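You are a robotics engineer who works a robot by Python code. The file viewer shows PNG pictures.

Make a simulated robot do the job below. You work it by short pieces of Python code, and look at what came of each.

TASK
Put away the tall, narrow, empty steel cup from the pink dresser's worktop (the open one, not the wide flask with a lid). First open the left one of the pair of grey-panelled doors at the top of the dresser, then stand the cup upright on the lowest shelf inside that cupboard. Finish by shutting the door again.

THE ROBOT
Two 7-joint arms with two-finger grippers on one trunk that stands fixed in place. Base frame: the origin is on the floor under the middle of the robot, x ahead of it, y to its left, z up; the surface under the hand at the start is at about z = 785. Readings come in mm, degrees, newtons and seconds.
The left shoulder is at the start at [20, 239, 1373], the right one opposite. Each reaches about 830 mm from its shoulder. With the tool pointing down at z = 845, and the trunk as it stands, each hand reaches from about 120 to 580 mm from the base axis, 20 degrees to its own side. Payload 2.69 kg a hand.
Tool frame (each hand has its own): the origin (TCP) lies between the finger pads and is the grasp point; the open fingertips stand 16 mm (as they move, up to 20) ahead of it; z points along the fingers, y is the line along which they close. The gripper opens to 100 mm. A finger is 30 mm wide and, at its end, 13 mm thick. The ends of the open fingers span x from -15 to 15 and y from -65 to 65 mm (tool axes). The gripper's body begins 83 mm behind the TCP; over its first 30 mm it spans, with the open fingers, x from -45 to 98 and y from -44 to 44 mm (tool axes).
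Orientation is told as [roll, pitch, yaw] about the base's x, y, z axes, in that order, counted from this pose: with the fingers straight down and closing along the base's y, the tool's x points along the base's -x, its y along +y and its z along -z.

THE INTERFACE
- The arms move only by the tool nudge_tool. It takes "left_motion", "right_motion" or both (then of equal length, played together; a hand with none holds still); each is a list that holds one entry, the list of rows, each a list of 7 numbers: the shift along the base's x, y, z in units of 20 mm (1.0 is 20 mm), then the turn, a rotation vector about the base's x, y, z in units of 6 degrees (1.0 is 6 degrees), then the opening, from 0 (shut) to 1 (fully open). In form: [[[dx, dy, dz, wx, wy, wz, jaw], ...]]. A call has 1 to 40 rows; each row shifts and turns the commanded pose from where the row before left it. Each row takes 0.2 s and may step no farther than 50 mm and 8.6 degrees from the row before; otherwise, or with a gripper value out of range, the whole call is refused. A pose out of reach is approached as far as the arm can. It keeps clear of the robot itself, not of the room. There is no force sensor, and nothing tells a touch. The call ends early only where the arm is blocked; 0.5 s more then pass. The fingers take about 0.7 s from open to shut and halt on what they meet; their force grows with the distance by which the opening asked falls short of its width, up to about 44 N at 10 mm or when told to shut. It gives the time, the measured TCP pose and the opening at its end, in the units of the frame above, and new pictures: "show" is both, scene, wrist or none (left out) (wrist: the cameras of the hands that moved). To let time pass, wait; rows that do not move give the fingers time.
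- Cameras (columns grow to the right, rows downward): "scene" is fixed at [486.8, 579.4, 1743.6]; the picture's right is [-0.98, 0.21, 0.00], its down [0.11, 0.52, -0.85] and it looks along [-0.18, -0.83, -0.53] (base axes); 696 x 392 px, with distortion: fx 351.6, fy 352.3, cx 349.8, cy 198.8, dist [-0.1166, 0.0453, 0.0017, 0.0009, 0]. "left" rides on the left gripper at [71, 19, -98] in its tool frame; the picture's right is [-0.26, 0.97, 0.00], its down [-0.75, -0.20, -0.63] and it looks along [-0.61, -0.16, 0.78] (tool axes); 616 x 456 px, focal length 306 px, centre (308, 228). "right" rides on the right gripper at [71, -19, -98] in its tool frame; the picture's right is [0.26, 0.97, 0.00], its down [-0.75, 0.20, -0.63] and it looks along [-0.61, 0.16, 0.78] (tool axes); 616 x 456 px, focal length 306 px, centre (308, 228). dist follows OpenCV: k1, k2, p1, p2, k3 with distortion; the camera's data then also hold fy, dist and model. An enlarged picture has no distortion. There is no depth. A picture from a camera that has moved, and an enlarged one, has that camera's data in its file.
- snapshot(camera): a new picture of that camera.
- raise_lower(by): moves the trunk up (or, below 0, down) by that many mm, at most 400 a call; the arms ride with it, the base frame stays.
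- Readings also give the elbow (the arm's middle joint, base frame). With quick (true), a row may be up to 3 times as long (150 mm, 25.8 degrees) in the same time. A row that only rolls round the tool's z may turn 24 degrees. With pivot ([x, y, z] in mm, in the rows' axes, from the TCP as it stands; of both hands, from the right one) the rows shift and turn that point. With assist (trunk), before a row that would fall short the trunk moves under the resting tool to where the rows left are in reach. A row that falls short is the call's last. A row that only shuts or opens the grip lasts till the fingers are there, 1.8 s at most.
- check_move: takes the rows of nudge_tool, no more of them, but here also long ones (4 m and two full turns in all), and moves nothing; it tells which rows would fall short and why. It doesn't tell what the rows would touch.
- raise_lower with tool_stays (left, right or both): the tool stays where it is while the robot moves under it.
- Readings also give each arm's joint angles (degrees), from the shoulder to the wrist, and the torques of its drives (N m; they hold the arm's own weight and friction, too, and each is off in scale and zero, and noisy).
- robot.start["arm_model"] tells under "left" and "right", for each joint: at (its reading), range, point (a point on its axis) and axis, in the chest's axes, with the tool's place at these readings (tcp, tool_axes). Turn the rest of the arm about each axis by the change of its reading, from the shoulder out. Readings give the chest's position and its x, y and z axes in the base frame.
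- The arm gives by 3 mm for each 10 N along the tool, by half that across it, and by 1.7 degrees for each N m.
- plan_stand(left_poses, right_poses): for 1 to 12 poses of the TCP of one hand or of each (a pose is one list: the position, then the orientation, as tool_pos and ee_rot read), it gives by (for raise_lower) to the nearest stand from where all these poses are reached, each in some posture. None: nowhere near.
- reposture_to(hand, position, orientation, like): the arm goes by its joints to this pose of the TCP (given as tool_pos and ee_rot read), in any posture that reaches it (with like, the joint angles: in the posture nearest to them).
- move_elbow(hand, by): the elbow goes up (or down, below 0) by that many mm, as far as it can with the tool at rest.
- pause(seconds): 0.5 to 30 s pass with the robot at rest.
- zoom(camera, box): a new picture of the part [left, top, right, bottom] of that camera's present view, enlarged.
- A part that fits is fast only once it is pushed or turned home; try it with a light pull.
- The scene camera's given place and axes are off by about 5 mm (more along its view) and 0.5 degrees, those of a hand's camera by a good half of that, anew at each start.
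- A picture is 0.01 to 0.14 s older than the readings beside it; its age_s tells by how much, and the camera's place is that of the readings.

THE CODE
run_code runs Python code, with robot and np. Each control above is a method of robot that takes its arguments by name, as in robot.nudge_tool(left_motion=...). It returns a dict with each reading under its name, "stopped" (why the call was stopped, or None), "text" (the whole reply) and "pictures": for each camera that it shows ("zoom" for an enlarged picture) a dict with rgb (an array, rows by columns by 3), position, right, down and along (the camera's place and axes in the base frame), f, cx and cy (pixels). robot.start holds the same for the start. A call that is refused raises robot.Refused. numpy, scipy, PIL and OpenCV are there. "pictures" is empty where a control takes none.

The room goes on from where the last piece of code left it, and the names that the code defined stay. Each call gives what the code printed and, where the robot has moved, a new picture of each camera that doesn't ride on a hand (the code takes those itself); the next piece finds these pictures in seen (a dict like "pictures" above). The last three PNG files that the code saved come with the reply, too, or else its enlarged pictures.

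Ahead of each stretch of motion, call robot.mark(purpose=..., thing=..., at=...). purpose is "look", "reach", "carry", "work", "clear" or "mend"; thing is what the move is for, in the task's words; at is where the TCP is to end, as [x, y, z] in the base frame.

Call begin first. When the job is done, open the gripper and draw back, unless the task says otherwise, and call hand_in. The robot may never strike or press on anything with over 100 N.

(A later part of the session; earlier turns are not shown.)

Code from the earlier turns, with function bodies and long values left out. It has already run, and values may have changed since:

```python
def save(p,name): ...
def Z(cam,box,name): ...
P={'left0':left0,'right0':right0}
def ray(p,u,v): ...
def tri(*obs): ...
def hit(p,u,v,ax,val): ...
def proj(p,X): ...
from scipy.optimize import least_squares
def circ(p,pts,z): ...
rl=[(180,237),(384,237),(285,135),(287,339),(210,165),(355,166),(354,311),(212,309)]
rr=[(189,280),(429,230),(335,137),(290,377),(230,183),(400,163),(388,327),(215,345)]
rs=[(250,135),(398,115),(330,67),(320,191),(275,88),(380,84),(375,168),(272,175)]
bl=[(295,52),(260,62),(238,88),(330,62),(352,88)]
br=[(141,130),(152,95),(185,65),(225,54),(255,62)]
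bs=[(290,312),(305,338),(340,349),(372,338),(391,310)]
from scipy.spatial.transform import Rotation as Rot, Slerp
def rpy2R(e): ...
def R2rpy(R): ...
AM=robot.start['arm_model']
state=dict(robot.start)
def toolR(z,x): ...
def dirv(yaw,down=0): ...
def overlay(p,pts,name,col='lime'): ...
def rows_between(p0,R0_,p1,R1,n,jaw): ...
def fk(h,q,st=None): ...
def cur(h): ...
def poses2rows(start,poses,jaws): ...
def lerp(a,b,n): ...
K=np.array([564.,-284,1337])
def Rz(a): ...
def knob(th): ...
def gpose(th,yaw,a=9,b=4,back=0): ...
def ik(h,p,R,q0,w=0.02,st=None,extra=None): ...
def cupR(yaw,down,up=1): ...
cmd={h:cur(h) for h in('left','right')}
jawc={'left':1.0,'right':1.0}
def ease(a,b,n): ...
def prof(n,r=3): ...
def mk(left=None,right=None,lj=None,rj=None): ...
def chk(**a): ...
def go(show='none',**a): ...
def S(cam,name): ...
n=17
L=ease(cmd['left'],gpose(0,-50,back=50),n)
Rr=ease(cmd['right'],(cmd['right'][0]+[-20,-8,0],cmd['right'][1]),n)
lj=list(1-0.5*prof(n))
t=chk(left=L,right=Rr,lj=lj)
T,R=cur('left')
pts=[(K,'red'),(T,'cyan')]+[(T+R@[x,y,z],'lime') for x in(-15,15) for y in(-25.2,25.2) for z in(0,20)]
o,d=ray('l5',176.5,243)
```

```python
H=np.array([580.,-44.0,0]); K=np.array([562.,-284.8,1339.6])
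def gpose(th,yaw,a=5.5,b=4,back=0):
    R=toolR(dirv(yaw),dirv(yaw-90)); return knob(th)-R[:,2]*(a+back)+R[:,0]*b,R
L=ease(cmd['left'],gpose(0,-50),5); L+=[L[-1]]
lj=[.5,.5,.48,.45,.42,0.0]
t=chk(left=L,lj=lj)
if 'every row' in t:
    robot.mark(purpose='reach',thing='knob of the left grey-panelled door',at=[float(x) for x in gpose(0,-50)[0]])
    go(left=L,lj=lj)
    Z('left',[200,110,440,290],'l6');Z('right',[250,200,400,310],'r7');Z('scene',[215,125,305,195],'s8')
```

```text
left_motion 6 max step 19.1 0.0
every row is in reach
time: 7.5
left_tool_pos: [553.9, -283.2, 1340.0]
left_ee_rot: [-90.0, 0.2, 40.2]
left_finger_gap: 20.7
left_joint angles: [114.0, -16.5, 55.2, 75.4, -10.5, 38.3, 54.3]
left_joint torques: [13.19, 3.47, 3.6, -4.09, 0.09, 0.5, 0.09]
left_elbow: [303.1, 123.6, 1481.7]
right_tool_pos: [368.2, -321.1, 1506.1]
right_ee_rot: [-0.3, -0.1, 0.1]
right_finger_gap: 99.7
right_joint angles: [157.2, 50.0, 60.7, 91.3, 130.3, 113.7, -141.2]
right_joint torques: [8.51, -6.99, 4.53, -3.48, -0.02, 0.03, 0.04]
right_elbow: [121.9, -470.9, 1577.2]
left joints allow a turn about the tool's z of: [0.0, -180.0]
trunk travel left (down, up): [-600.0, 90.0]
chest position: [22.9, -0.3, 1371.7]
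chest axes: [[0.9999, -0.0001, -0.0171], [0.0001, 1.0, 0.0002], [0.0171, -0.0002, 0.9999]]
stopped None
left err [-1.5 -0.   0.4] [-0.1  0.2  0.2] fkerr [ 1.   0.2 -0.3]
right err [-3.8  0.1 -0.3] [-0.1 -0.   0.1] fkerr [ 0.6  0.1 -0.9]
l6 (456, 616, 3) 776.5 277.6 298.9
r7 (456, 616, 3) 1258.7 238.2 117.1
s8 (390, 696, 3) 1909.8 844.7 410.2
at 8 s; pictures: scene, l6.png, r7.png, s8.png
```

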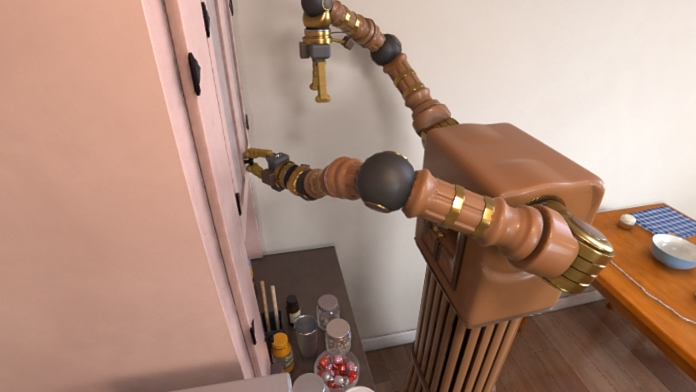

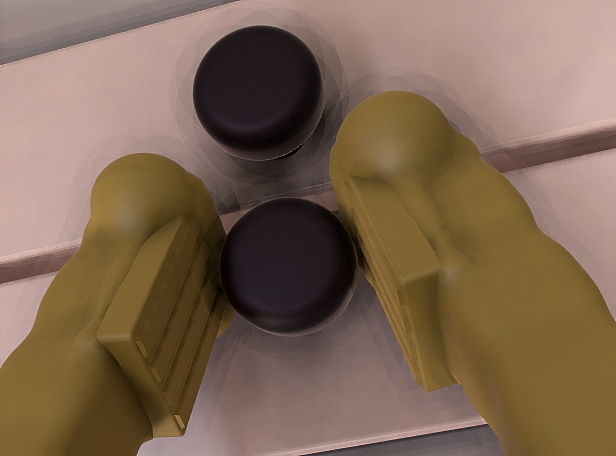

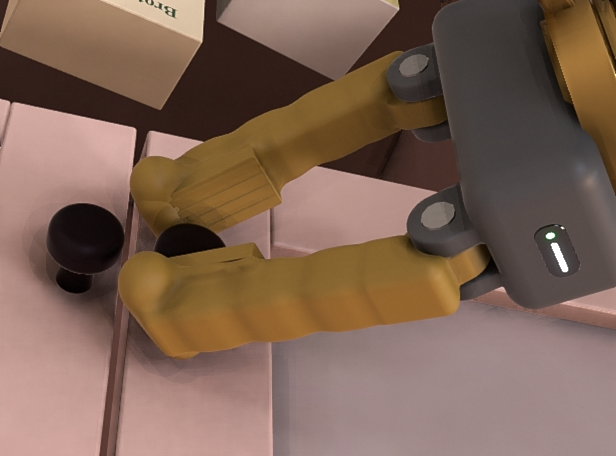

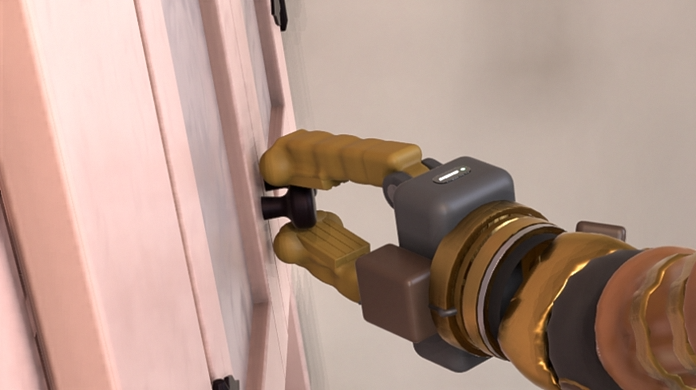

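```python
def yawf(th): return -50-58*th/88
def arc(t0,t1,n): return [gpose(th,yawf(th)) for th in t0+(t1-t0)*prof(n)]
chk(left=arc(0,88,24))
L=arc(0,20,7)
t=chk(left=L)
if 'every row' in t:
    robot.mark(purpose='work',thing='left grey-panelled door (open it)',at=[float(x) for x in gpose(88,yawf(88))[0]])
    go(left=L)
    Z('left',[200,110,440,290],'l7');S('right','r8')
```

```text
left_motion 24 max step 17.4 2.7
every row is in reach
left_motion 7 max step 19.1 3.0
every row is in reach
time: 9.4
left_tool_pos: [472.4, -261.9, 1340.4]
left_ee_rot: [-89.9, 0.0, 26.9]
left_finger_gap: 20.7
left_joint angles: [114.8, -6.0, 59.8, 94.7, -25.2, 38.9, 57.1]
left_joint torques: [12.52, 4.2, 4.97, -3.37, -0.08, 0.77, 0.05]
left_elbow: [315.2, 181.3, 1491.9]
right_tool_pos: [368.1, -321.2, 1506.1]
right_ee_rot: [-0.3, -0.1, 0.0]
right_finger_gap: 99.7
right_joint angles: [157.1, 50.0, 60.7, 91.2, 130.3, 113.8, -141.2]
right_joint torques: [8.95, -7.6, 4.57, -3.24, -0.07, 0.04, 0.03]
right_elbow: [121.9, -470.9, 1577.2]
left joints allow a turn about the tool's z of: [40.0, -240.0]
trunk travel left (down, up): [-600.0, 90.0]
chest position: [22.8, -0.3, 1371.7]
chest axes: [[0.9999, -0.0001, -0.017], [0.0001, 1.0, 0.0002], [0.017, -0.0002, 0.9999]]
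stopped None
left err [-2.3 -0.9  0.8] [0.1 0.  0.1] fkerr [ 1.   0.7 -1. ]
right err [-3.9  0.  -0.3] [-0.1 -0.  -0. ] fkerr [ 0.8 -0.2 -1.2]
l7 (456, 616, 3) 776.5 277.6 298.9
at 9 s; pictures: scene, l7.png, r8.png
```

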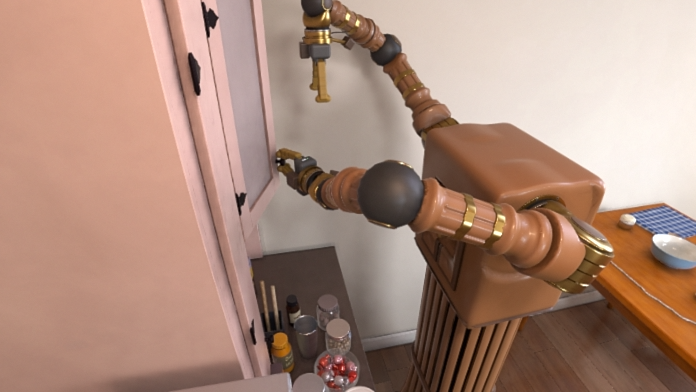

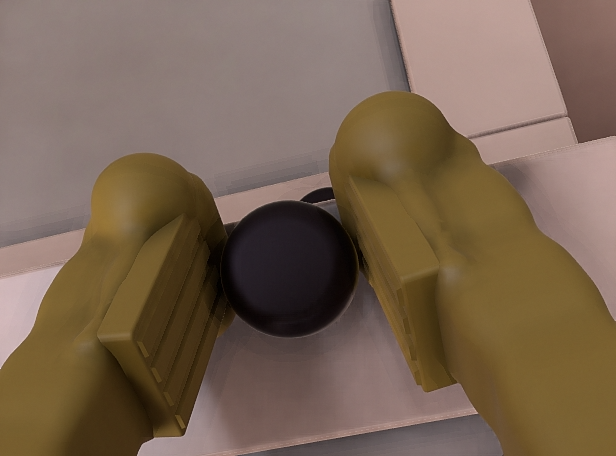

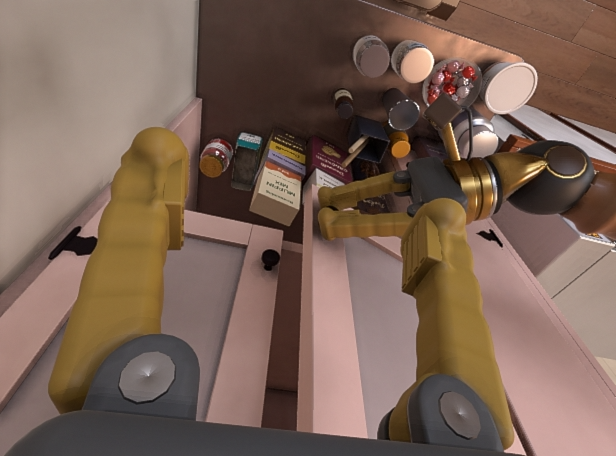

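```python
L=arc(20,88,16)
t=chk(left=L)
if 'every row' in t:
    go(left=L)
    Z('left',[200,110,440,290],'l8');S('right','r9');Z('right',[180,190,520,450],'r10')
```

```text
left_motion 16 max step 21.5 3.3
every row is in reach
time: 13.0
left_tool_pos: [334.3, -26.4, 1340.0]
left_ee_rot: [-90.1, 0.0, -18.0]
left_finger_gap: 16.5
left_joint angles: [121.2, 34.2, 47.1, 119.7, -131.0, 46.6, 132.3]
left_joint torques: [13.65, -0.68, 6.55, -2.66, 0.93, 0.86, 0.06]
left_elbow: [267.3, 403.4, 1501.6]
right_tool_pos: [368.1, -320.7, 1506.3]
right_ee_rot: [-0.3, -0.1, 0.0]
right_finger_gap: 99.7
right_joint angles: [157.2, 49.9, 60.7, 91.1, 130.4, 113.8, -141.2]
right_joint torques: [9.05, -7.35, 4.65, -3.39, -0.04, 0.01, 0.01]
right_elbow: [123.2, -468.1, 1576.5]
left joints allow a turn about the tool's z of: [330.0, -50.0]
trunk travel left (down, up): [-600.0, 90.0]
chest position: [24.2, -0.4, 1371.3]
chest axes: [[0.9999, -0.0001, -0.017], [0.0001, 1.0, -0.0001], [0.017, 0.0001, 0.9999]]
stopped None
left err [-2.3  1.5  0.4] [-0.1  0.  -0. ] fkerr [ 2.5 -0.8 -0.6]
right err [-3.9  0.5 -0.1] [-0.1 -0.  -0. ] fkerr [ 2.  -0.2 -0.7]
l8 (456, 616, 3) 776.5 277.6 298.9
r10 (456, 616, 3) 537.6 234.3 66.6
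at 13 s; pictures: scene, l8.png, r9.png, r10.png
```

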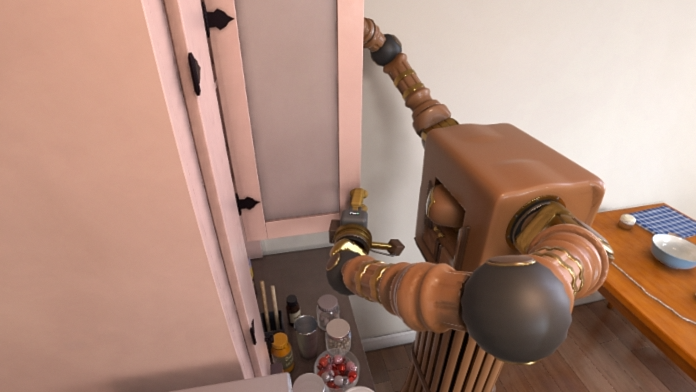

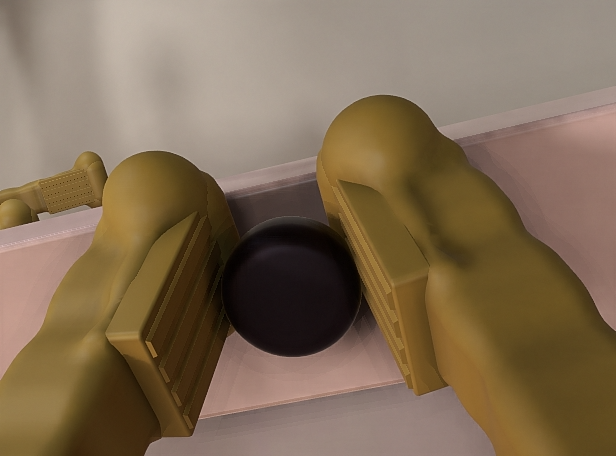

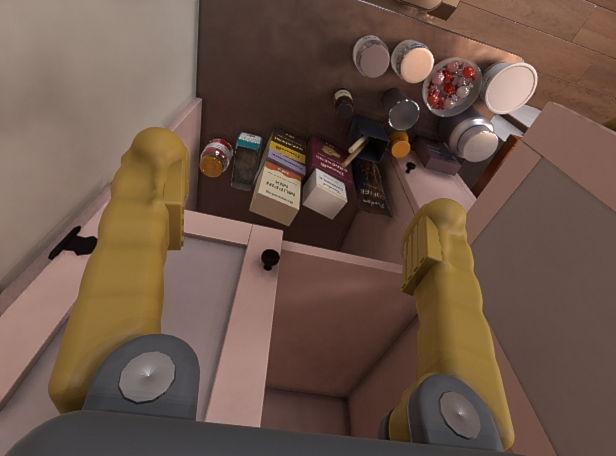

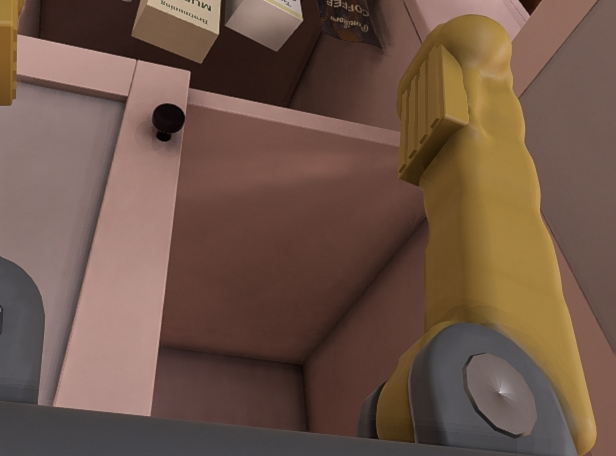

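```python
for xx in(597,600): print('shelf',xx,hit('r10',189,89,0,xx),hit('r10',187,105,0,xx),hit('r10',400,130,0,xx),hit('r10',400,146,0,xx))
print('back corner',hit('r10',303,364,2,1278),'side',hit('r10',425,218,2,1278),'top of view',hit('r10',250,420,0,600))
print('bowl',tri(('l1',335,188),('r1',412,199),('z',405,328)))
print('holder corners',tri(('r1',217,369),('s5',58,182)),tri(('r1',184,438),('l2',232,56)), tri(('l1',249,409),('r1',217,369)),tri(('l1',169,431),('r1',131,338)))
def sim(h,poses,q=None,sub=3):
    q=np.array(state[h+'_joint angles'] if q is None else q,float); out=[]
    rg=np.array(AM[h]['range'])
    for p,R in poses:
        for it in range(sub+2):
            P_,R_,J=fk(h,q); e=np.r_[p-P_,200*Rot.from_matrix(R@R_.T).as_rotvec()]
            Jm=np.zeros((6,7))
            for i in range(7):
                d=np.zeros(7);d[i]=.01;P2,R2,_=fk(h,q+d);Jm[:,i]=np.r_[P2-P_,200*Rot.from_matrix(R2@R_.T).as_rotvec()]/.01
            q=np.clip(q+Jm.T@np.linalg.solve(Jm@Jm.T+1e-3*np.eye(6),e)*(1/(sub-it) if it<sub else 1),rg[:,0],rg[:,1])
        out.append((q.copy(),fk(h,q)[2][3],fk(h,q)[2][5]))
    return out
o=sim('left',arc(20,88,16),q=[114.8, -6.0, 59.8, 94.7, -25.2, 38.9, 57.1]); print(o[-1][0].round(0),o[-1][1].round(0))
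def dR(yaw,down): return toolR(dirv(yaw,down),dirv(yaw,down+90))
print(R2rpy(dR(0,90)),R2rpy(dR(15,40)))
cmd['right']=cur('right')
W1=(np.array([480.,-205,1475]),dR(3,62))
CUP=np.array([468.,-74.5,888]); Rg=dR(15,40)
PRE=(CUP+[-55,-15,75],Rg)
ps=ease(cmd['right'],W1,7)+lerp(W1,(np.array([480.,-190,1100]),dR(10,52)),10)+lerp((np.array([480.,-190,1100]),dR(10,52)),PRE,6)+lerp(PRE,(CUP,Rg),3)
ps+=lerp((CUP,Rg),(CUP+[0,0,130],Rg),3)+lerp((CUP+[0,0,130],Rg),(np.array([520.,-190,1180]),dR(8,40)),5)+lerp((np.array([520.,-190,1180]),dR(8,40)),(np.array([535.,-190,1400]),dR(5,40)),6)+lerp((np.array([535.,-190,1400]),dR(5,40)),(np.array([675.,-180,1395]),dR(5,40)),4)
for (q,e,w),(p,R) in zip(sim('right',ps),ps): print(p.round(0),q.round(0),e.round(0),w.round(0))
chk(right=ps[:40]);
```

```text
shelf 597 [ 597.  -300.1 1264.5] [ 597.  -300.4 1284.2] [ 597.  -105.7 1262.1] [ 597.  -111.  1282.8]
shelf 600 [ 600.  -299.7 1261.1] [ 600. -300. 1281.] [ 600.  -103.4 1258.6] [ 600.  -108.7 1279.6]
back corner [1048.7  -38.8 1278. ] side [ 691.7  -36.1 1278. ] top of view [ 600.  -250.  1503.6]
bowl (array([400.4,  34.9, 833.6]), [3.3, 2.4, 5.5])
holder corners (array([567.1, -75.7, 897.2]), [27.7, 27.7]) (array([597.5, -75.6, 896. ]), [1.6, 1.6]) (array([535.5, -75.7, 900.9]), [1.7, 1.7]) (array([ 531.7, -149.1,  905.8]), [1.2, 1.2])
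[ 121.   35.   48.  120. -132.   46.  133.] [ 297.  404. 1491.]
[0. 0. 0.] [-1.59027734e-15 -5.00000000e+01  1.50000000e+01]
[ 374. -315. 1505.] [ 157.   50.   61.   92.  130.  112. -141.] [ 151. -468. 1575.] [ 368. -314. 1710.]
[ 388. -300. 1501.] [ 156.   49.   62.   93.  128.  108. -140.] [ 155. -463. 1577.] [ 370. -299. 1705.]
[ 411. -276. 1494.] [ 155.   47.   62.   95.  125.  101. -138.] [ 163. -456. 1581.] [ 373. -277. 1696.]
[ 437. -250. 1487.] [ 153.   45.   63.   97.  122.   93. -136.] [ 172. -447. 1585.] [ 376. -252. 1683.]
[ 460. -226. 1481.] [ 152.   43.   63.   99.  117.   86. -133.] [ 181. -438. 1588.] [ 380. -230. 1670.]
[ 474. -211. 1477.] [ 151.   41.   63.  100.  115.   82. -131.] [ 187. -431. 1590.] [ 383. -216. 1660.]
[ 480. -205. 1475.] [ 150.   40.   63.  100.  113.   80. -130.] [ 190. -428. 1591.] [ 384. -210. 1656.]
[ 480. -204. 1438.] [ 149.   43.   62.  107.  109.   75. -127.] [ 192. -439. 1579.] [ 381. -210. 1617.]
[ 480. -202. 1400.] [ 147.   45.   59.  113.  104.   71. -123.] [ 196. -447. 1568.] [ 378. -210. 1578.]
[ 480. -200. 1362.] [ 145.   46.   57.  118.   98.   66. -119.] [ 201. -453. 1557.] [ 375. -210. 1538.]
[ 480. -199. 1325.] [ 142.   47.   54.  122.   91.   62. -114.] [ 209. -457. 1546.] [ 372. -210. 1499.]
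[ 480. -198. 1288.] [ 139.   47.   52.  126.   83.   58. -109.] [ 219. -458. 1534.] [ 369. -211. 1459.]
[ 480. -196. 1250.] [ 134.   47.   49.  128.   74.   55. -103.] [ 231. -458. 1520.] [ 366. -211. 1420.]
[ 480. -194. 1212.] [129.  46.  47. 129.  64.  54. -97.] [ 245. -457. 1503.] [ 364. -211. 1380.]
[ 480. -193. 1175.] [123.  46.  46. 130.  53.  53. -91.] [ 260. -455. 1481.] [ 361. -211. 1341.]
[ 480. -192. 1138.] [116.  45.  45. 129.  44.  53. -86.] [ 273. -453. 1456.] [ 358. -212. 1301.]
[ 480. -190. 1100.] [109.  44.  45. 127.  34.  53. -82.] [ 284. -450. 1429.] [ 356. -212. 1262.]
[ 469. -173. 1077.] [103.  42.  46. 128.  26.  56. -76.] [ 297. -440. 1405.] [ 339. -198. 1234.]
[ 458. -157. 1054.] [ 97.  40.  47. 128.  18.  60. -72.] [ 308. -428. 1379.] [ 323. -185. 1207.]
[ 446. -140. 1032.] [ 91.  37.  47. 127.  11.  64. -68.] [ 317. -414. 1353.] [ 308. -171. 1179.]
[ 435. -123. 1009.] [ 86.  33.  47. 125.   5.  68. -65.] [ 323. -398. 1326.] [ 292. -157. 1151.]
[ 424. -106.  986.] [ 80.  30.  47. 122.  -0.  71. -63.] [ 327. -381. 1298.] [ 277. -144. 1123.]
[413. -90. 963.] [ 75.  26.  47. 119.  -5.  74. -61.] [ 327. -362. 1271.] [ 261. -130. 1095.]
[431. -84. 938.] [ 73.  24.  47. 111.  -5.  70. -60.] [ 327. -351. 1260.] [ 280. -125. 1070.]
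[450. -80. 913.] [ 71.  22.  48. 104.  -6.  65. -59.] [ 327. -339. 1247.] [ 298. -120. 1045.]
[468. -74. 888.] [ 68.  19.  48.  96.  -7.  60. -58.] [ 325. -325. 1233.] [ 316. -115. 1020.]
[468. -74. 931.] [ 74.  22.  49. 104.  -3.  63. -60.] [ 334. -337. 1262.] [ 316. -115. 1063.]
[468. -74. 975.] [ 80.  24.  50. 111.   2.  66. -63.] [ 339. -349. 1292.] [ 316. -115. 1107.]
[ 468.  -74. 1018.] [ 85.  26.  51. 118.   7.  68. -65.] [ 342. -358. 1322.] [ 316. -115. 1150.]
[ 478.  -98. 1050.] [ 91.  30.  51. 122.  10.  66. -67.] [ 335. -382. 1350.] [ 326. -135. 1182.]
[ 489. -121. 1083.] [ 96.  35.  51. 125.  14.  64. -69.] [ 323. -404. 1378.] [ 335. -154. 1215.]
[ 499. -144. 1115.] [102.  39.  51. 127.  19.  62. -72.] [ 308. -426. 1403.] [ 345. -173. 1247.]
[ 510. -167. 1148.] [108.  44.  51. 128.  25.  59. -76.] [ 289. -445. 1427.] [ 355. -193. 1279.]
[ 520. -190. 1180.] [114.  47.  50. 128.  31.  56. -81.] [ 268. -461. 1447.] [ 364. -212. 1312.]
[ 522. -190. 1217.] [120.  48.  51. 128.  39.  56. -85.] [ 259. -462. 1469.] [ 367. -211. 1348.]
[ 525. -190. 1253.] [126.  48.  52. 128.  47.  56. -89.] [ 248. -462. 1489.] [ 369. -209. 1385.]
[ 528. -190. 1290.] [131.  48.  54. 127.  55.  56. -93.] [ 237. -461. 1508.] [ 371. -208. 1422.]
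[ 530. -190. 1327.] [135.  47.  55. 124.  62.  57. -98.] [ 227. -459. 1524.] [ 374. -206. 1458.]
[ 532. -190. 1363.] [ 139.   46.   57.  121.   70.   58. -103.] [ 218. -455. 1539.] [ 376. -205. 1495.]
[ 535. -190. 1400.] [ 142.   45.   59.  118.   77.   59. -108.] [ 211. -451. 1551.] [ 379. -204. 1532.]
[ 570. -188. 1399.] [ 139.   42.   59.  110.   77.   57. -111.] [ 229. -436. 1550.] [ 414. -201. 1531.]
[ 605. -185. 1398.] [ 135.   38.   59.  102.   78.   54. -115.] [ 248. -420. 1547.] [ 449. -199. 1529.]
[ 640. -182. 1396.] [ 132.   35.   60.   94.   80.   52. -120.] [ 267. -402. 1542.] [ 484. -196. 1528.]
[ 675. -180. 1395.] [ 128.   31.   60.   84.   83.   50. -125.] [ 286. -382. 1534.] [ 519. -194. 1527.]
right_motion 40 max step 43.3 6.4
every row is in reach
at 13 s; pictures: scene
```

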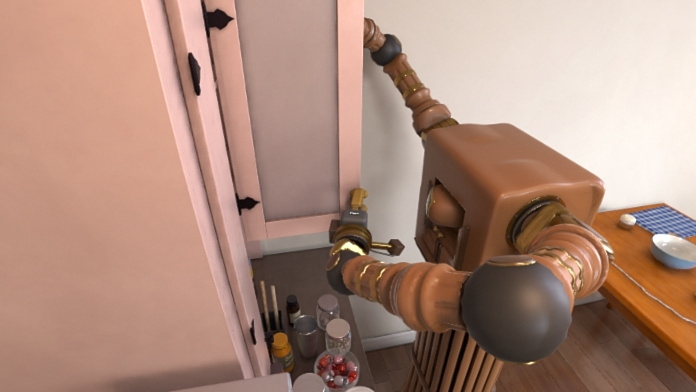

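```python
W1=(np.array([475.,-205,1455]),dR(3,58))
Rr=ease(cmd['right'],W1,7)
t=chk(right=Rr)
if 'every row' in t:
    robot.mark(purpose='reach',thing='tall narrow steel cup',at=[float(x) for x in CUP])
    go(right=Rr)
    S('right','r11')
```

```text
right_motion 7 max step 37.7 7.3
every row is in reach
time: 15.0
left_tool_pos: [334.3, -26.1, 1340.0]
left_ee_rot: [-89.9, 0.1, -18.1]
left_finger_gap: 16.5
left_joint angles: [121.4, 34.2, 47.0, 119.8, -131.1, 46.7, 132.3]
left_joint torques: [12.95, -1.21, 7.09, -2.61, 0.77, 1.4, 0.14]
left_elbow: [267.3, 403.4, 1501.6]
right_tool_pos: [475.4, -205.2, 1455.7]
right_ee_rot: [-0.1, -32.0, 3.1]
right_finger_gap: 99.7
right_joint angles: [150.6, 43.6, 62.6, 107.7, 107.7, 76.0, -125.4]
right_joint torques: [10.11, -4.16, 4.86, -4.39, -0.5, -0.4, 0.06]
right_elbow: [156.1, -441.1, 1584.3]
right joints allow a turn about the tool's z of: [310.0, -40.0]
trunk travel left (down, up): [-600.0, 90.0]
chest position: [24.6, -0.7, 1371.3]
chest axes: [[0.9999, 0.0, -0.0173], [0.0, 1.0, 0.0001], [0.0173, -0.0001, 0.9999]]
stopped None
left err [-2.3  1.8  0.4] [ 0.1  0.1 -0.1] fkerr [ 2.  -1.  -0.3]
right err [ 0.4 -0.2  0.7] [-0.1 -0.   0. ] fkerr [ 1.4 -0.9 -1. ]
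at 15 s; pictures: scene, r11.png
```

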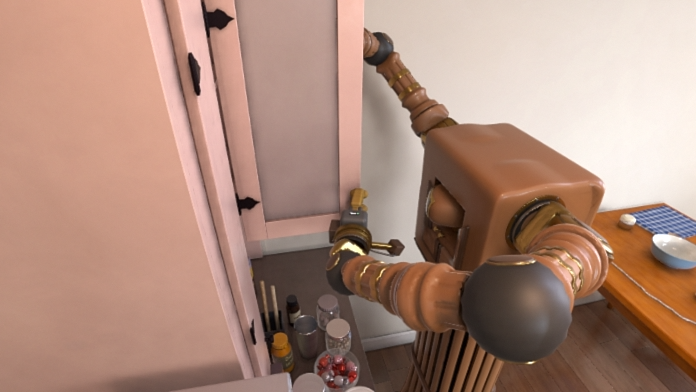

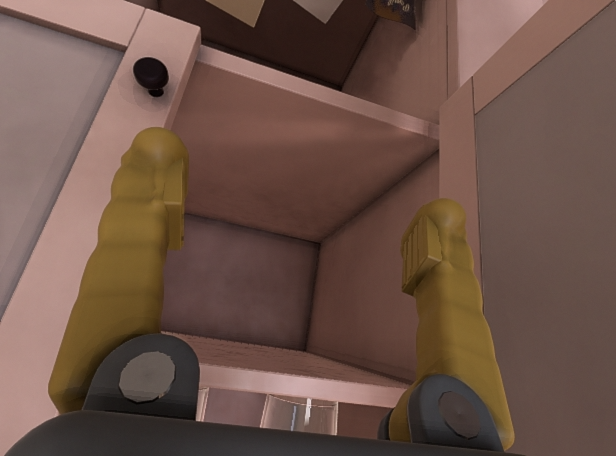

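```python
Z('right',[160,290,440,456],'r12');Z('right',[170,10,470,260],'r13')
print(P['r11']['position'])
```

```text
r12 (456, 616, 3) 674.3 325.6 -45.6
r13 (456, 616, 3) 559.1 286.1 397.6
[ 363.8 -229.2 1500. ]
at 15 s; pictures: r12.png, r13.png
```

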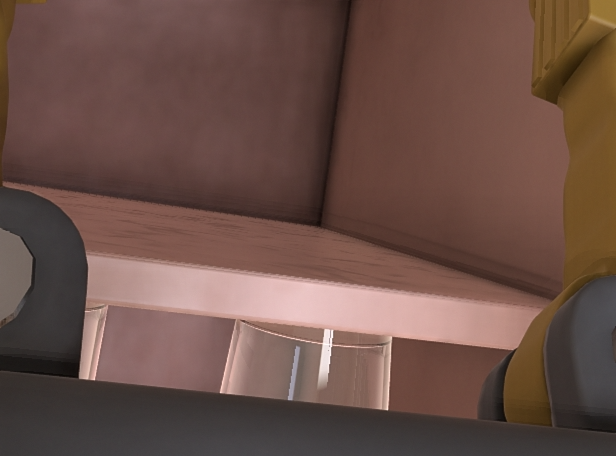

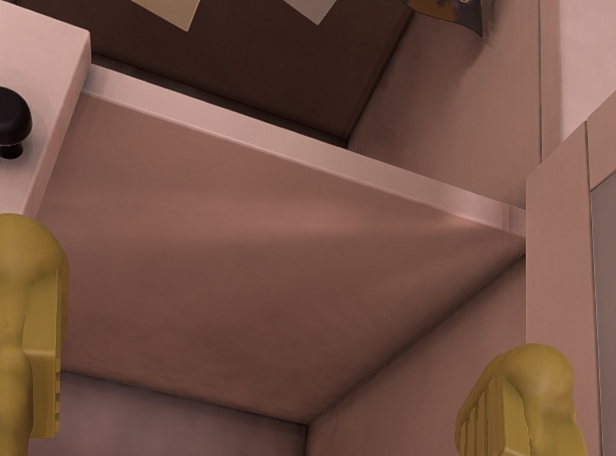

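```python
print('back corner',tri(('r10',303,364),('r13',307,424)))
print('right door corner',tri(('r10',190,71),('r13',90,31)), 'inner',hit('r13',92,63,2,1261))
for xx in(598,601,604):
    print(xx,'low top',hit('r13',84,94,0,xx),hit('r13',500,229,0,xx),hit('r10',187,105,0,xx),hit('r10',400,146,0,xx),'bot',hit('r13',92,63,0,xx),hit('r13',500,201,0,xx))
for xx in(600,620,640):
    print(xx,'upper under',hit('r12',90,254,0,xx),hit('r12',535,307,0,xx),'top',hit('r12',100,303,0,xx),hit('r12',500,348,0,xx))
bx=tri(('r10',303,364),('r13',307,424))[0]
print('upper back corner',hit('r12',321,226,0,bx[0]),hit('r12',321,226,1,bx[1]),'side/front',hit('r12',556,300,1,bx[1]))
print('door inner corner', hit('r11',572,0,2,1261),hit('r11',440,107,2,1261))
```

```text
back corner (array([1047.7,  -39. , 1278.6]), [0.2, 0.2])
right door corner (array([ 587.5, -302.1, 1253.6]), [0.8, 0.8]) inner [ 599.9 -299.9 1261. ]
598 low top [ 598.  -298.1 1283.1] [ 598.   -64.9 1283.9] [ 598.  -300.2 1283.1] [ 598.  -110.2 1281.7] bot [ 598.  -299.3 1262.9] [ 598.   -65.1 1264.1]
601 low top [ 601.  -299.  1280.4] [ 601.   -62.8 1281.2] [ 601.  -299.8 1279.9] [ 601.  -108.  1278.5] bot [ 601.  -300.2 1259.9] [ 601.   -63.  1261.1]
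604 low top [ 604.  -299.9 1277.6] [ 604.   -60.7 1278.4] [ 604.  -299.5 1276.7] [ 604.  -105.7 1275.3] bot [ 604.  -301.1 1256.8] [ 604.   -60.9 1258.1]
600 upper under [ 600.  -234.6 1525.9] [ 600.   -80.8 1525.7] top [ 600.  -228.4 1538.9] [ 600.   -93.8 1539.7]
620 upper under [ 620.  -235.1 1528.1] [ 620.   -68.2 1527.9] top [ 620.  -228.4 1542.2] [ 620.   -82.4 1543.1]
640 upper under [ 640.  -235.5 1530.2] [ 640.   -55.7 1530.1] top [ 640.  -228.3 1545.4] [ 640.   -70.9 1546.4]
upper back corner [1047.7  -37.1 1525.8] [1040.8  -39.  1525.6] side/front [ 650.4  -39.  1527.5]
door inner corner [ 461.3  -48.1 1261. ] [ 578.6  -61.7 1261. ]
at 15 s; pictures: none, as the robot has not moved
```

```python
def bez(ctrl,Ra,Rb,n,r=3):
    ctrl=np.array(ctrl,float); u=np.linspace(0,1,400)
    from math import comb
    m=len(ctrl)-1; C=sum(comb(m,i)*((1-u)**(m-i)*u**i)[:,None]*ctrl[i] for i in range(m+1))
    s=np.r_[0,np.cumsum(np.linalg.norm(np.diff(C,axis=0),axis=1))]; s/=s[-1]
    sl=Slerp([0,1],Rot.from_matrix([Ra,Rb]))
    return [(np.array([np.interp(t,s,C[:,k]) for k in range(3)]),sl(t).as_matrix()) for t in prof(n,r)]
boxes={'door':([322,-74,1259],[582,-40,1805]),'rdoor':([580,-555,1259],[600,-301,1805]),'knobR':([555,-329,1326],[580,-304,1351]),
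 'shelf':([600,-555,1260],[1050,-39,1280]),'upper':([600,-555,1525],[1050,-39,1545]),'sticks':([545,-195,890],[590,-165,1005]),'holder':([530,-152,783],[600,-73,905]),
 'tall':([578,-42,783],[700,160,1805]),'smallknob':([555,-32,937],[580,-8,962]),'wall':([-500,-700,0],[1200,-565,2500]),'muffin':([590,-380,783],[720,-100,1100])}
cyls={'jarB':(375,-80,38,876),'jarA':(391,-173,38,886),'honey':(546,-45,30,913),'van':(501,-200,21,895),'bowl':(400,35,72,850),'flask':(482,122,60,933)}
def handpts(p,R,gap=100,cup=None):
    Q=[(x,s*y,z,0) for x in(-15,15) for s in(-1,1) for y in(gap/2,gap/2+15) for z in(18,-10,-40)]
    Q+=[(x,y,z,0) for x in(-24,24) for y in(-48,48) for z in(-75,-128)]+[(-45,y,z,0) for y in(-22,22) for z in(-83,-98,-113,-128)]
    Q+=[(x,-19+y,z,0) for x,z in((83,-89),(99,-109),(59,-107),(75,-128)) for y in(-19,19)]+[(0,0,-145,37),(0,0,-170,37),(0,0,-205,48)]
    Q=np.array(Q,float); return np.c_[p+Q[:,:3]@R.T,Q[:,3]]
def clear(ps,h='right',gap=100,cup=False,skip=()):
    best={}
    for i,((p,R),(q,e,w)) in enumerate(zip(ps,sim(h,ps))):
        Q=np.vstack([handpts(p,R,gap),[[*(e*t+w*(1-t)),52] for t in(.25,.5,.75,1)]])
        if cup: Q=np.vstack([Q,[[p[0]+r*np.cos(a),p[1]+r*np.sin(a),p[2]+dz,0] for a in np.arange(0,6.28,.393) for r,dz in((25,-108),(29,-45),(33.5,24))]])
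        for k,(lo,hi) in boxes.items():
            d=(np.linalg.norm(np.maximum(0,np.maximum(np.array(lo)-Q[:,:3],Q[:,:3]-np.array(hi))),axis=1)-Q[:,3]).min()
            if d<best.get(k,(1e9,))[0]: best[k]=(round(float(d)),i)
        for k,(x,y,r,z) in cyls.items():
            d=(np.hypot(np.maximum(0,np.hypot(Q[:,0]-x,Q[:,1]-y)-r),np.maximum(0,Q[:,2]-z))-Q[:,3]).min()
            if d<best.get(k,(1e9,))[0]: best[k]=(round(float(d)),i)
    print({k:v for k,v in best.items() if v[0]<70})
CUP=np.array([468.,-74.5,891]); Rg=dR(15,40); PRE=(CUP+[-38,-10,70],Rg)
Rr=bez([cmd['right'][0],[475,-205,1200],[440,-175,1050],PRE[0]],cmd['right'][1],Rg,15)
clear(Rr); clear(Rr+lerp(PRE,(CUP,Rg),4))
t=chk(right=Rr)
```

```text
{'door': (55, 5), 'knobR': (66, 3), 'wall': (42, 5), 'jarB': (67, 14), 'jarA': (59, 14), 'van': (68, 14)}
{'door': (55, 5), 'knobR': (66, 3), 'sticks': (51, 18), 'holder': (23, 18), 'wall': (42, 5), 'jarB': (9, 18), 'jarA': (5, 18), 'honey': (43, 18), 'van': (44, 18), 'bowl': (18, 18), 'flask': (68, 18)}
right_motion 15 max step 42.2 1.7
every row is in reach
at 15 s; pictures: scene
```

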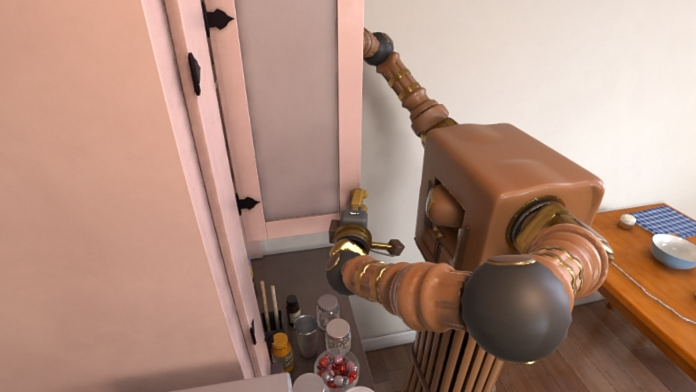

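```python
Rg=dR(9,42); PRE=(CUP+[-38,-6,70],Rg)
Rr=bez([cmd['right'][0],[475,-205,1200],[440,-175,1050],PRE[0]],cmd['right'][1],Rg,15)
clear(Rr+lerp(PRE,(CUP,Rg),4))
t=chk(right=Rr+lerp(PRE,(CUP,Rg),4))
if 'every row' in t:
    go(right=Rr)
    S('right','r14');Z('scene',[265,240,385,385],'s9')
```

```text
{'door': (54, 6), 'knobR': (67, 3), 'sticks': (53, 18), 'holder': (29, 18), 'wall': (47, 4), 'jarB': (13, 18), 'jarA': (18, 18), 'honey': (37, 18), 'van': (44, 18), 'bowl': (18, 18), 'flask': (69, 18)}
right_motion 19 max step 42.4 1.4
every row is in reach
time: 19.1
left_tool_pos: [334.3, -25.9, 1340.0]
left_ee_rot: [-90.0, 0.0, -18.0]
left_finger_gap: 16.5
left_joint angles: [120.5, 34.8, 47.9, 119.9, -132.1, 45.9, 133.0]
left_joint torques: [13.21, -1.1, 7.18, -2.02, 0.81, 1.27, 0.05]
left_elbow: [270.0, 405.4, 1495.9]
right_tool_pos: [430.9, -79.5, 961.1]
right_ee_rot: [0.3, -47.8, 8.7]
right_finger_gap: 99.7
right_joint angles: [78.0, 20.6, 47.1, 114.2, 4.7, 74.6, -56.4]
right_joint torques: [12.93, -0.4, 4.42, 2.11, -0.67, 0.36, 0.04]
right_elbow: [315.9, -330.5, 1290.0]
right joints allow a turn about the tool's z of: [320.0, -120.0]
trunk travel left (down, up): [-600.0, 90.0]
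chest position: [23.7, -0.7, 1373.1]
chest axes: [[0.9998, 0.0001, -0.0173], [-0.0001, 1.0, 0.0], [0.0173, 0.0, 0.9998]]
stopped None
left err [-2.3  2.   0.4] [ 0. -0. -0.] fkerr [ 0.8 -1.  -0. ]
right err [0.9 1.  0.1] [ 0.2  0.2 -0.1] fkerr [ 1.4 -1.4  0.1]
s9 (390, 696, 3) 906.5 414.5 -106.3
at 19 s; pictures: scene, r14.png, s9.png
```

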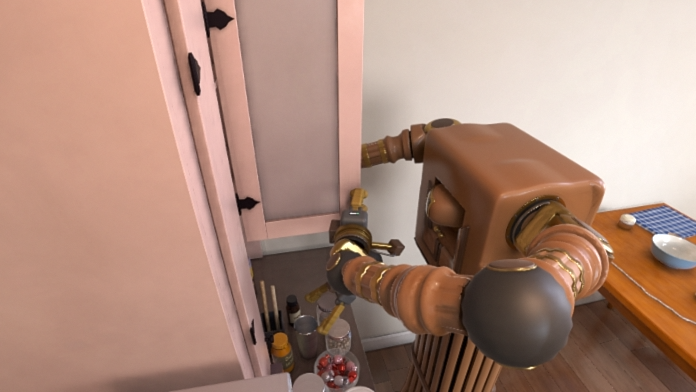

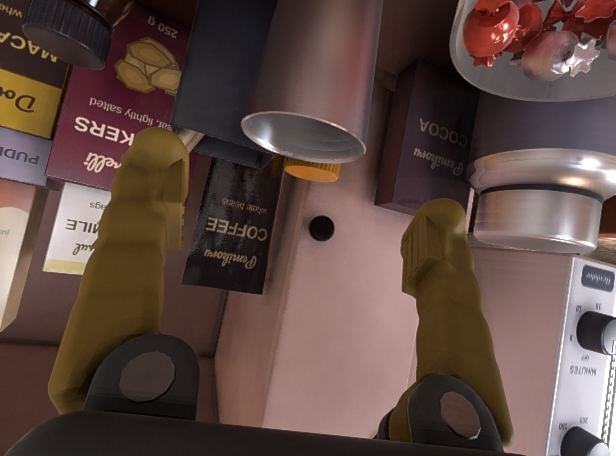

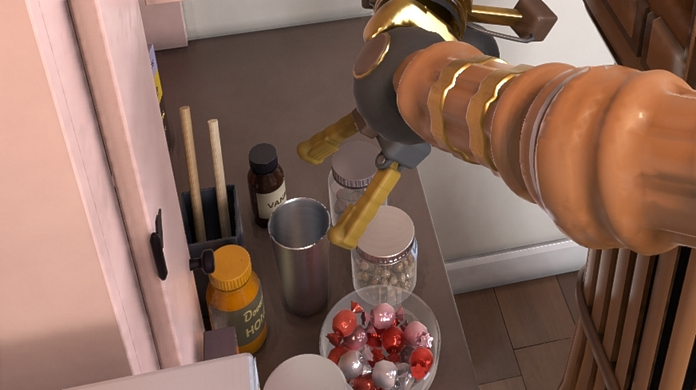

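```python
Z('right',[220,70,390,196],'r15')
ring=lambda c,r,z:[np.array([c[0]+r*np.cos(a),c[1]+r*np.sin(a),z]) for a in np.arange(0,6.28,.2618)]
overlay('r15',ring((468,-74.5),33.3,915),'r15o.png')
```

```text
r15 (456, 616, 3) 1109.3 318.9 571.8
at 19 s; pictures: r15.png, r15o.png
```

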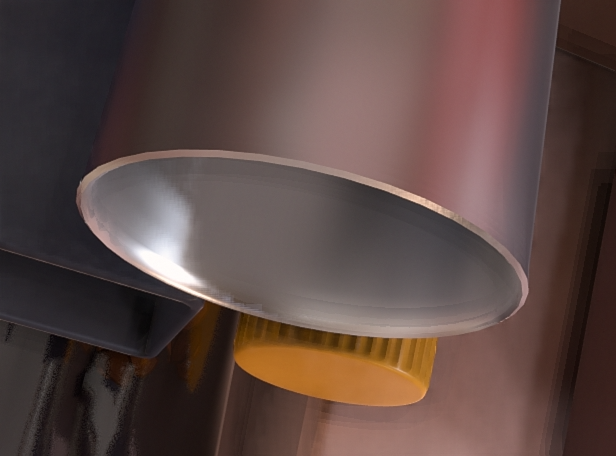

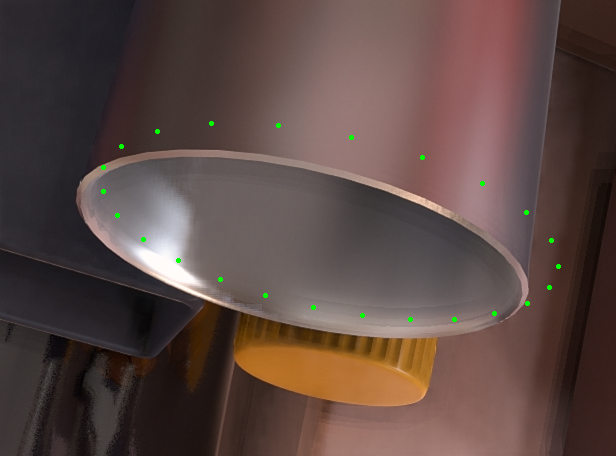

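```python
rr15=[(77,195),(90,172),(130,155),(195,150),(270,156),(350,175),(430,201),(490,235),(522,268),(528,292),(512,318),(470,333),(410,337),(340,332),(270,319),(200,296),(140,268),(95,232)]
pobs={'jarA':[('l1',87,262),('r1',171,116),('z',383,153)],'jarB':[('l1',191,205),('r1',303,128),('z',408,216)],'honey':[('l1',287,413),('r1',251,393),('z',262,246)],
'van':[('l1',105,402),('r1',80,272),('z',294,145)],'sknob':[('l1',321,446),('r1',283,447),('z',242,247),('r14',321.5,228.5)],
'kL':[('l5',176.5,243),('r6',190,259),('r2',361,259),('s2',357,205)],'kR':[('l5',152,101),('r6',85,238),('r2',260,238),('s2',358,177),('r11',150.5,73.5)],
'muf':[('r2',336,140),('l2',88,258),('r6',161,109),('r13',189,31)],'cam':[('r2',505,117),('l2',179,206),('r13',319,26)],
'fc':[('l5',545,133),('r6',149,132),('r2',322,146)],'rc':[('l5',538,110),('r6',135,128),('r2',311,142),('r13',90,31),('r10',190,71)],
'back':[('r10',303,364),('r13',307,424)],'h1':[('l2',269,291),('s4',334,160)],'h2':[('l2',272,349),('s4',322,82)],'dc':[('l2',264,231),('s4',351,250)]}
cobs=[('l3',rl,0),('r4',rr,0),('s5',rs,0),('r15',rr15,0),('l3',bl,1),('r4',br,1),('s5',bs,1)]
def camid(n): return {'l':0,'r':1,'s':2,'z':2}[n[0]]
def adj(n,c):
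    p=P[n]; A=np.column_stack([p['right'],p['down'],p['along']]); k=c[camid(n)]
    B=A@Rot.from_rotvec(np.radians(k[3:])).as_matrix()
    return dict(position=np.array(p['position'])+A@k[:3],right=B[:,0],down=B[:,1],along=B[:,2],f=p['f'],cx=p['cx'],cy=p['cy'])
names=list(pobs)
def res(x):
    c=x[:18].reshape(3,6); cup=x[18:24]; X=x[24:].reshape(-1,3); r=[]
    r+=list((c/np.array([[2,2,2,.2,.2,.2]]*2+[[3,3,5,.35,.35,.35]])).ravel())
    for n,Xi in zip(names,X):
        for im,u,v in pobs[n]:
            p=adj(im,c); r+=list((proj(p,Xi)-[u,v])/p['f']/0.002)
    for im,pts,k in cobs:
        p=adj(im,c); a=np.linspace(0,2*np.pi,1440)
        Q=np.c_[cup[0]+cup[4+k]*np.cos(a),cup[1]+cup[4+k]*np.sin(a),np.full_like(a,cup[2+k])]-p['position']
        U=np.c_[Q@p['right'],Q@p['down']]/(Q@p['along'])[:,None]
        for u,v in pts:
            w=np.array([u-p['cx'],v-p['cy']])/p['f']; i=np.argmin(np.linalg.norm(U-w,axis=1)[:-1]); t_=U[i+1]-U[i]; t_/=np.linalg.norm(t_)
            r.append((t_[0]*(w-U[i])[1]-t_[1]*(w-U[i])[0])/0.003)
    return np.array(r)
x0=np.r_[np.zeros(18),468,-75,916,784,33.3,24,np.concatenate([tri(*pobs[n])[0] for n in names])]
s=least_squares(res,x0,loss='soft_l1',diff_step=None,x_scale=1.0)
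CAL=s.x[:18].reshape(3,6); print(CAL.round(2)); print('cup',s.x[18:24].round(1),np.sqrt(np.mean(s.fun**2)))
for n,Xi in zip(names,s.x[24:].reshape(-1,3)): print(n,Xi.round(1))
cov=np.linalg.inv(s.jac.T@s.jac); print(np.sqrt(np.diag(cov))[18:24].round(1))
for xx in(599,601,603): print(xx,hit(adj('r13',CAL),84,94,0,xx),hit(adj('r13',CAL),500,229,0,xx),hit(adj('r10',CAL),187,105,0,xx),hit(adj('r10',CAL),400,146,0,xx),hit(adj('r12',CAL),90,254,0,xx))
```

```text
[[-1.2   1.29 -0.39 -0.11 -0.09 -0.07]
 [ 0.79  1.06 -3.97 -0.11 -0.04 -0.48]
 [ 0.41 -0.88  1.6   0.18  0.23 -0.19]]
cup [467.4 -77.6 919.6 785.9  33.3  23.7] 0.44527831536456103
jarA [ 389.1 -175.   886.8]
jarB [373.1 -82.3 875.8]
honey [543.3 -47.5 915. ]
van [ 498.6 -201.6  896.9]
sknob [562.1 -21.9 954.9]
kL [ 561.9 -283.5 1340.5]
kR [ 562.3 -315.7 1340.5]
muf [ 699.2 -274.5 1101.1]
cam [ 704.5 -172.5 1035.4]
fc [ 581.6 -297.  1262.6]
rc [ 580.9 -301.9 1263. ]
back [1037.9  -39.6 1285.5]
h1 [ 579.4  -45.5 1332.8]
h2 [ 578.1  -45.2 1387.5]
dc [ 580.  -47. 1264.]
[1.9 1.3 1.4 5.3 0.3 1.4]
599 [ 599.  -300.  1283.5] [ 599.   -62.9 1282. ] [ 599.  -299.4 1285.6] [ 599.  -107.3 1281.9] [ 599.  -233.7 1529.3]
601 [ 601.  -300.6 1281.6] [ 601.   -61.5 1280.1] [ 601.  -299.1 1283.4] [ 601.  -105.7 1279.7] [ 601.  -233.8 1529.5]
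603 [ 603.  -301.2 1279.8] [ 603.   -60.1 1278.3] [ 603.  -298.9 1281.3] [ 603.  -104.2 1277.6] [ 603.  -233.8 1529.8]
at 19 s; pictures: none, as the robot has not moved
```

```python
CUP=np.array([466.8,-78.2,893])
cyls.update({'jarB':(373,-82,38,877),'jarA':(389,-175,38,888)})
Rr=ease(cmd['right'],(CUP,Rg),5); Rr+=[Rr[-1],Rr[-1]]
rj=[1,1,1,1,1,1,0.5]
clear(Rr)
t=chk(right=Rr,rj=rj)
if 'every row' in t:
    robot.mark(purpose='reach',thing='tall narrow steel cup',at=[float(x) for x in CUP])
    go(right=Rr,rj=rj)
    S('right','r16');Z('scene',[265,270,385,375],'s10')
```

```text
{'sticks': (52, 4), 'holder': (30, 6), 'jarB': (14, 6), 'jarA': (17, 6), 'honey': (37, 6), 'van': (40, 3), 'bowl': (20, 4)}
right_motion 7 max step 27.8 0.0
every row is in reach
time: 21.3
left_tool_pos: [334.3, -26.0, 1340.0]
left_ee_rot: [-90.0, 0.0, -18.0]
left_finger_gap: 16.5
left_joint angles: [120.4, 34.8, 47.9, 119.9, -132.1, 45.9, 132.9]
left_joint torques: [13.35, -0.74, 7.01, -2.36, 0.74, 1.3, 0.17]
left_elbow: [270.0, 405.4, 1495.9]
right_tool_pos: [468.4, -79.6, 892.0]
right_ee_rot: [0.1, -48.2, 8.8]
right_finger_gap: 66.8
right_joint angles: [70.4, 16.7, 46.4, 95.6, 0.5, 63.9, -54.4]
right_joint torques: [13.0, -1.58, 4.45, 1.82, -0.56, 0.52, 0.06]
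right_elbow: [311.6, -309.3, 1248.5]
right joints allow a turn about the tool's z of: [310.0, -120.0]
trunk travel left (down, up): [-600.0, 90.0]
chest position: [22.7, 0.0, 1372.8]
chest axes: [[0.9998, 0.0001, -0.0174], [-0.0001, 1.0, 0.0], [0.0174, 0.0, 0.9998]]
stopped None
left err [-2.3  1.9  0.4] [ 0. -0. -0.] fkerr [-0.3 -0.2 -0.9]
right err [ 1.6 -1.4 -1. ] [ 0.1 -0.2 -0.1] fkerr [-0.9 -0.3 -1.7]
s10 (390, 696, 3) 1243.3 439.4 -252.4
at 21 s; pictures: scene, r16.png, s10.png
```

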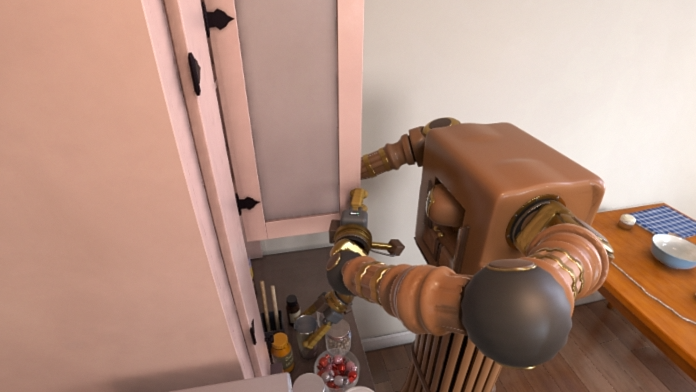

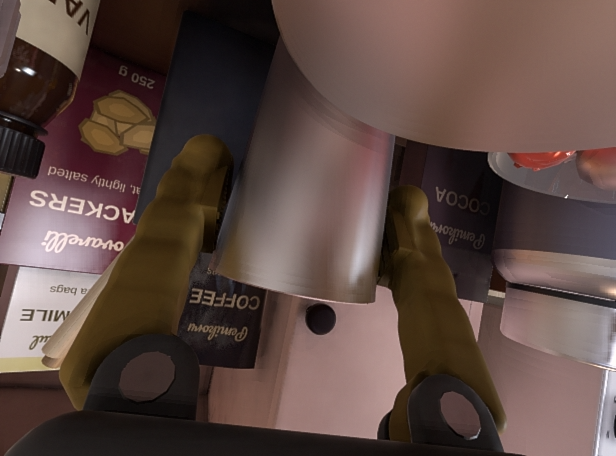

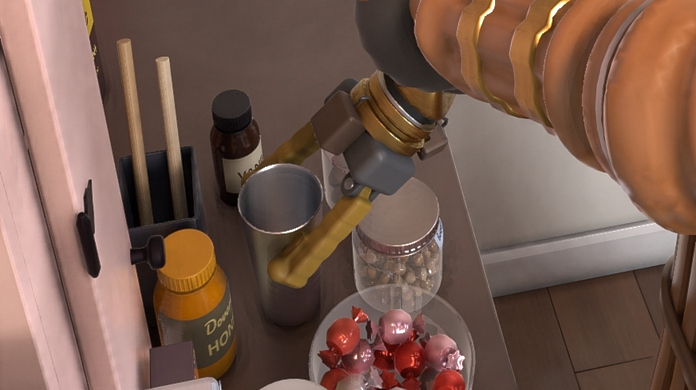

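```python
Z('right',[170,130,450,337],'r17')
Rr=ease(cmd['right'],(CUP+[0,-3,140],Rg),6)
clear(Rr,gap=67,cup=True)
t=chk(right=Rr)
PLACE=np.array([668.,-180,1281+107])
if 'every row' in t:
    robot.mark(purpose='carry',thing='tall narrow steel cup',at=[float(x) for x in PLACE])
    go(right=Rr)
    S('right','r18');Z('scene',[265,240,385,375],'s11');Z('right',[170,130,450,337],'r19')
```

```text
r17 (456, 616, 3) 674.3 303.6 215.9
{'door': (46, 5), 'sticks': (62, 3), 'holder': (32, 0), 'smallknob': (67, 1), 'jarB': (23, 0), 'jarA': (20, 0), 'honey': (26, 0), 'van': (57, 1), 'bowl': (32, 0)}
right_motion 6 max step 37.1 0.0
every row is in reach
time: 23.1
left_tool_pos: [334.3, -25.9, 1340.0]
left_ee_rot: [-90.0, 0.1, -18.0]
left_finger_gap: 16.5
left_joint angles: [120.7, 34.8, 48.0, 119.8, -132.1, 46.0, 133.2]
left_joint torques: [13.48, -1.18, 6.9, -2.63, 0.86, 1.13, 0.09]
left_elbow: [270.2, 407.0, 1493.4]
right_tool_pos: [468.5, -84.2, 1032.7]
right_ee_rot: [0.1, -48.1, 8.7]
right_finger_gap: 66.8
right_joint angles: [89.6, 23.7, 50.1, 119.3, 14.4, 71.1, -61.0]
right_joint torques: [14.27, -0.15, 5.53, 1.66, -0.72, 0.54, -0.04]
right_elbow: [323.8, -347.2, 1349.6]
right joints allow a turn about the tool's z of: [320.0, -130.0]
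trunk travel left (down, up): [-600.0, 90.0]
chest position: [23.2, -0.6, 1372.8]
chest axes: [[0.9998, 0.0001, -0.0174], [-0.0001, 1.0, -0.0001], [0.0174, 0.0001, 0.9998]]
stopped None
left err [-2.3  2.   0.4] [ 0.   0.1 -0. ] fkerr [ 0.8 -1.1  1.6]
right err [ 1.7 -3.  -0.3] [ 0.1 -0.1 -0.2] fkerr [0.3 0.9 1.5]
s11 (390, 696, 3) 976.2 419.7 -114.5
r19 (456, 616, 3) 674.3 303.6 215.9
at 23 s; pictures: scene, r18.png, s11.png, r19.png
```

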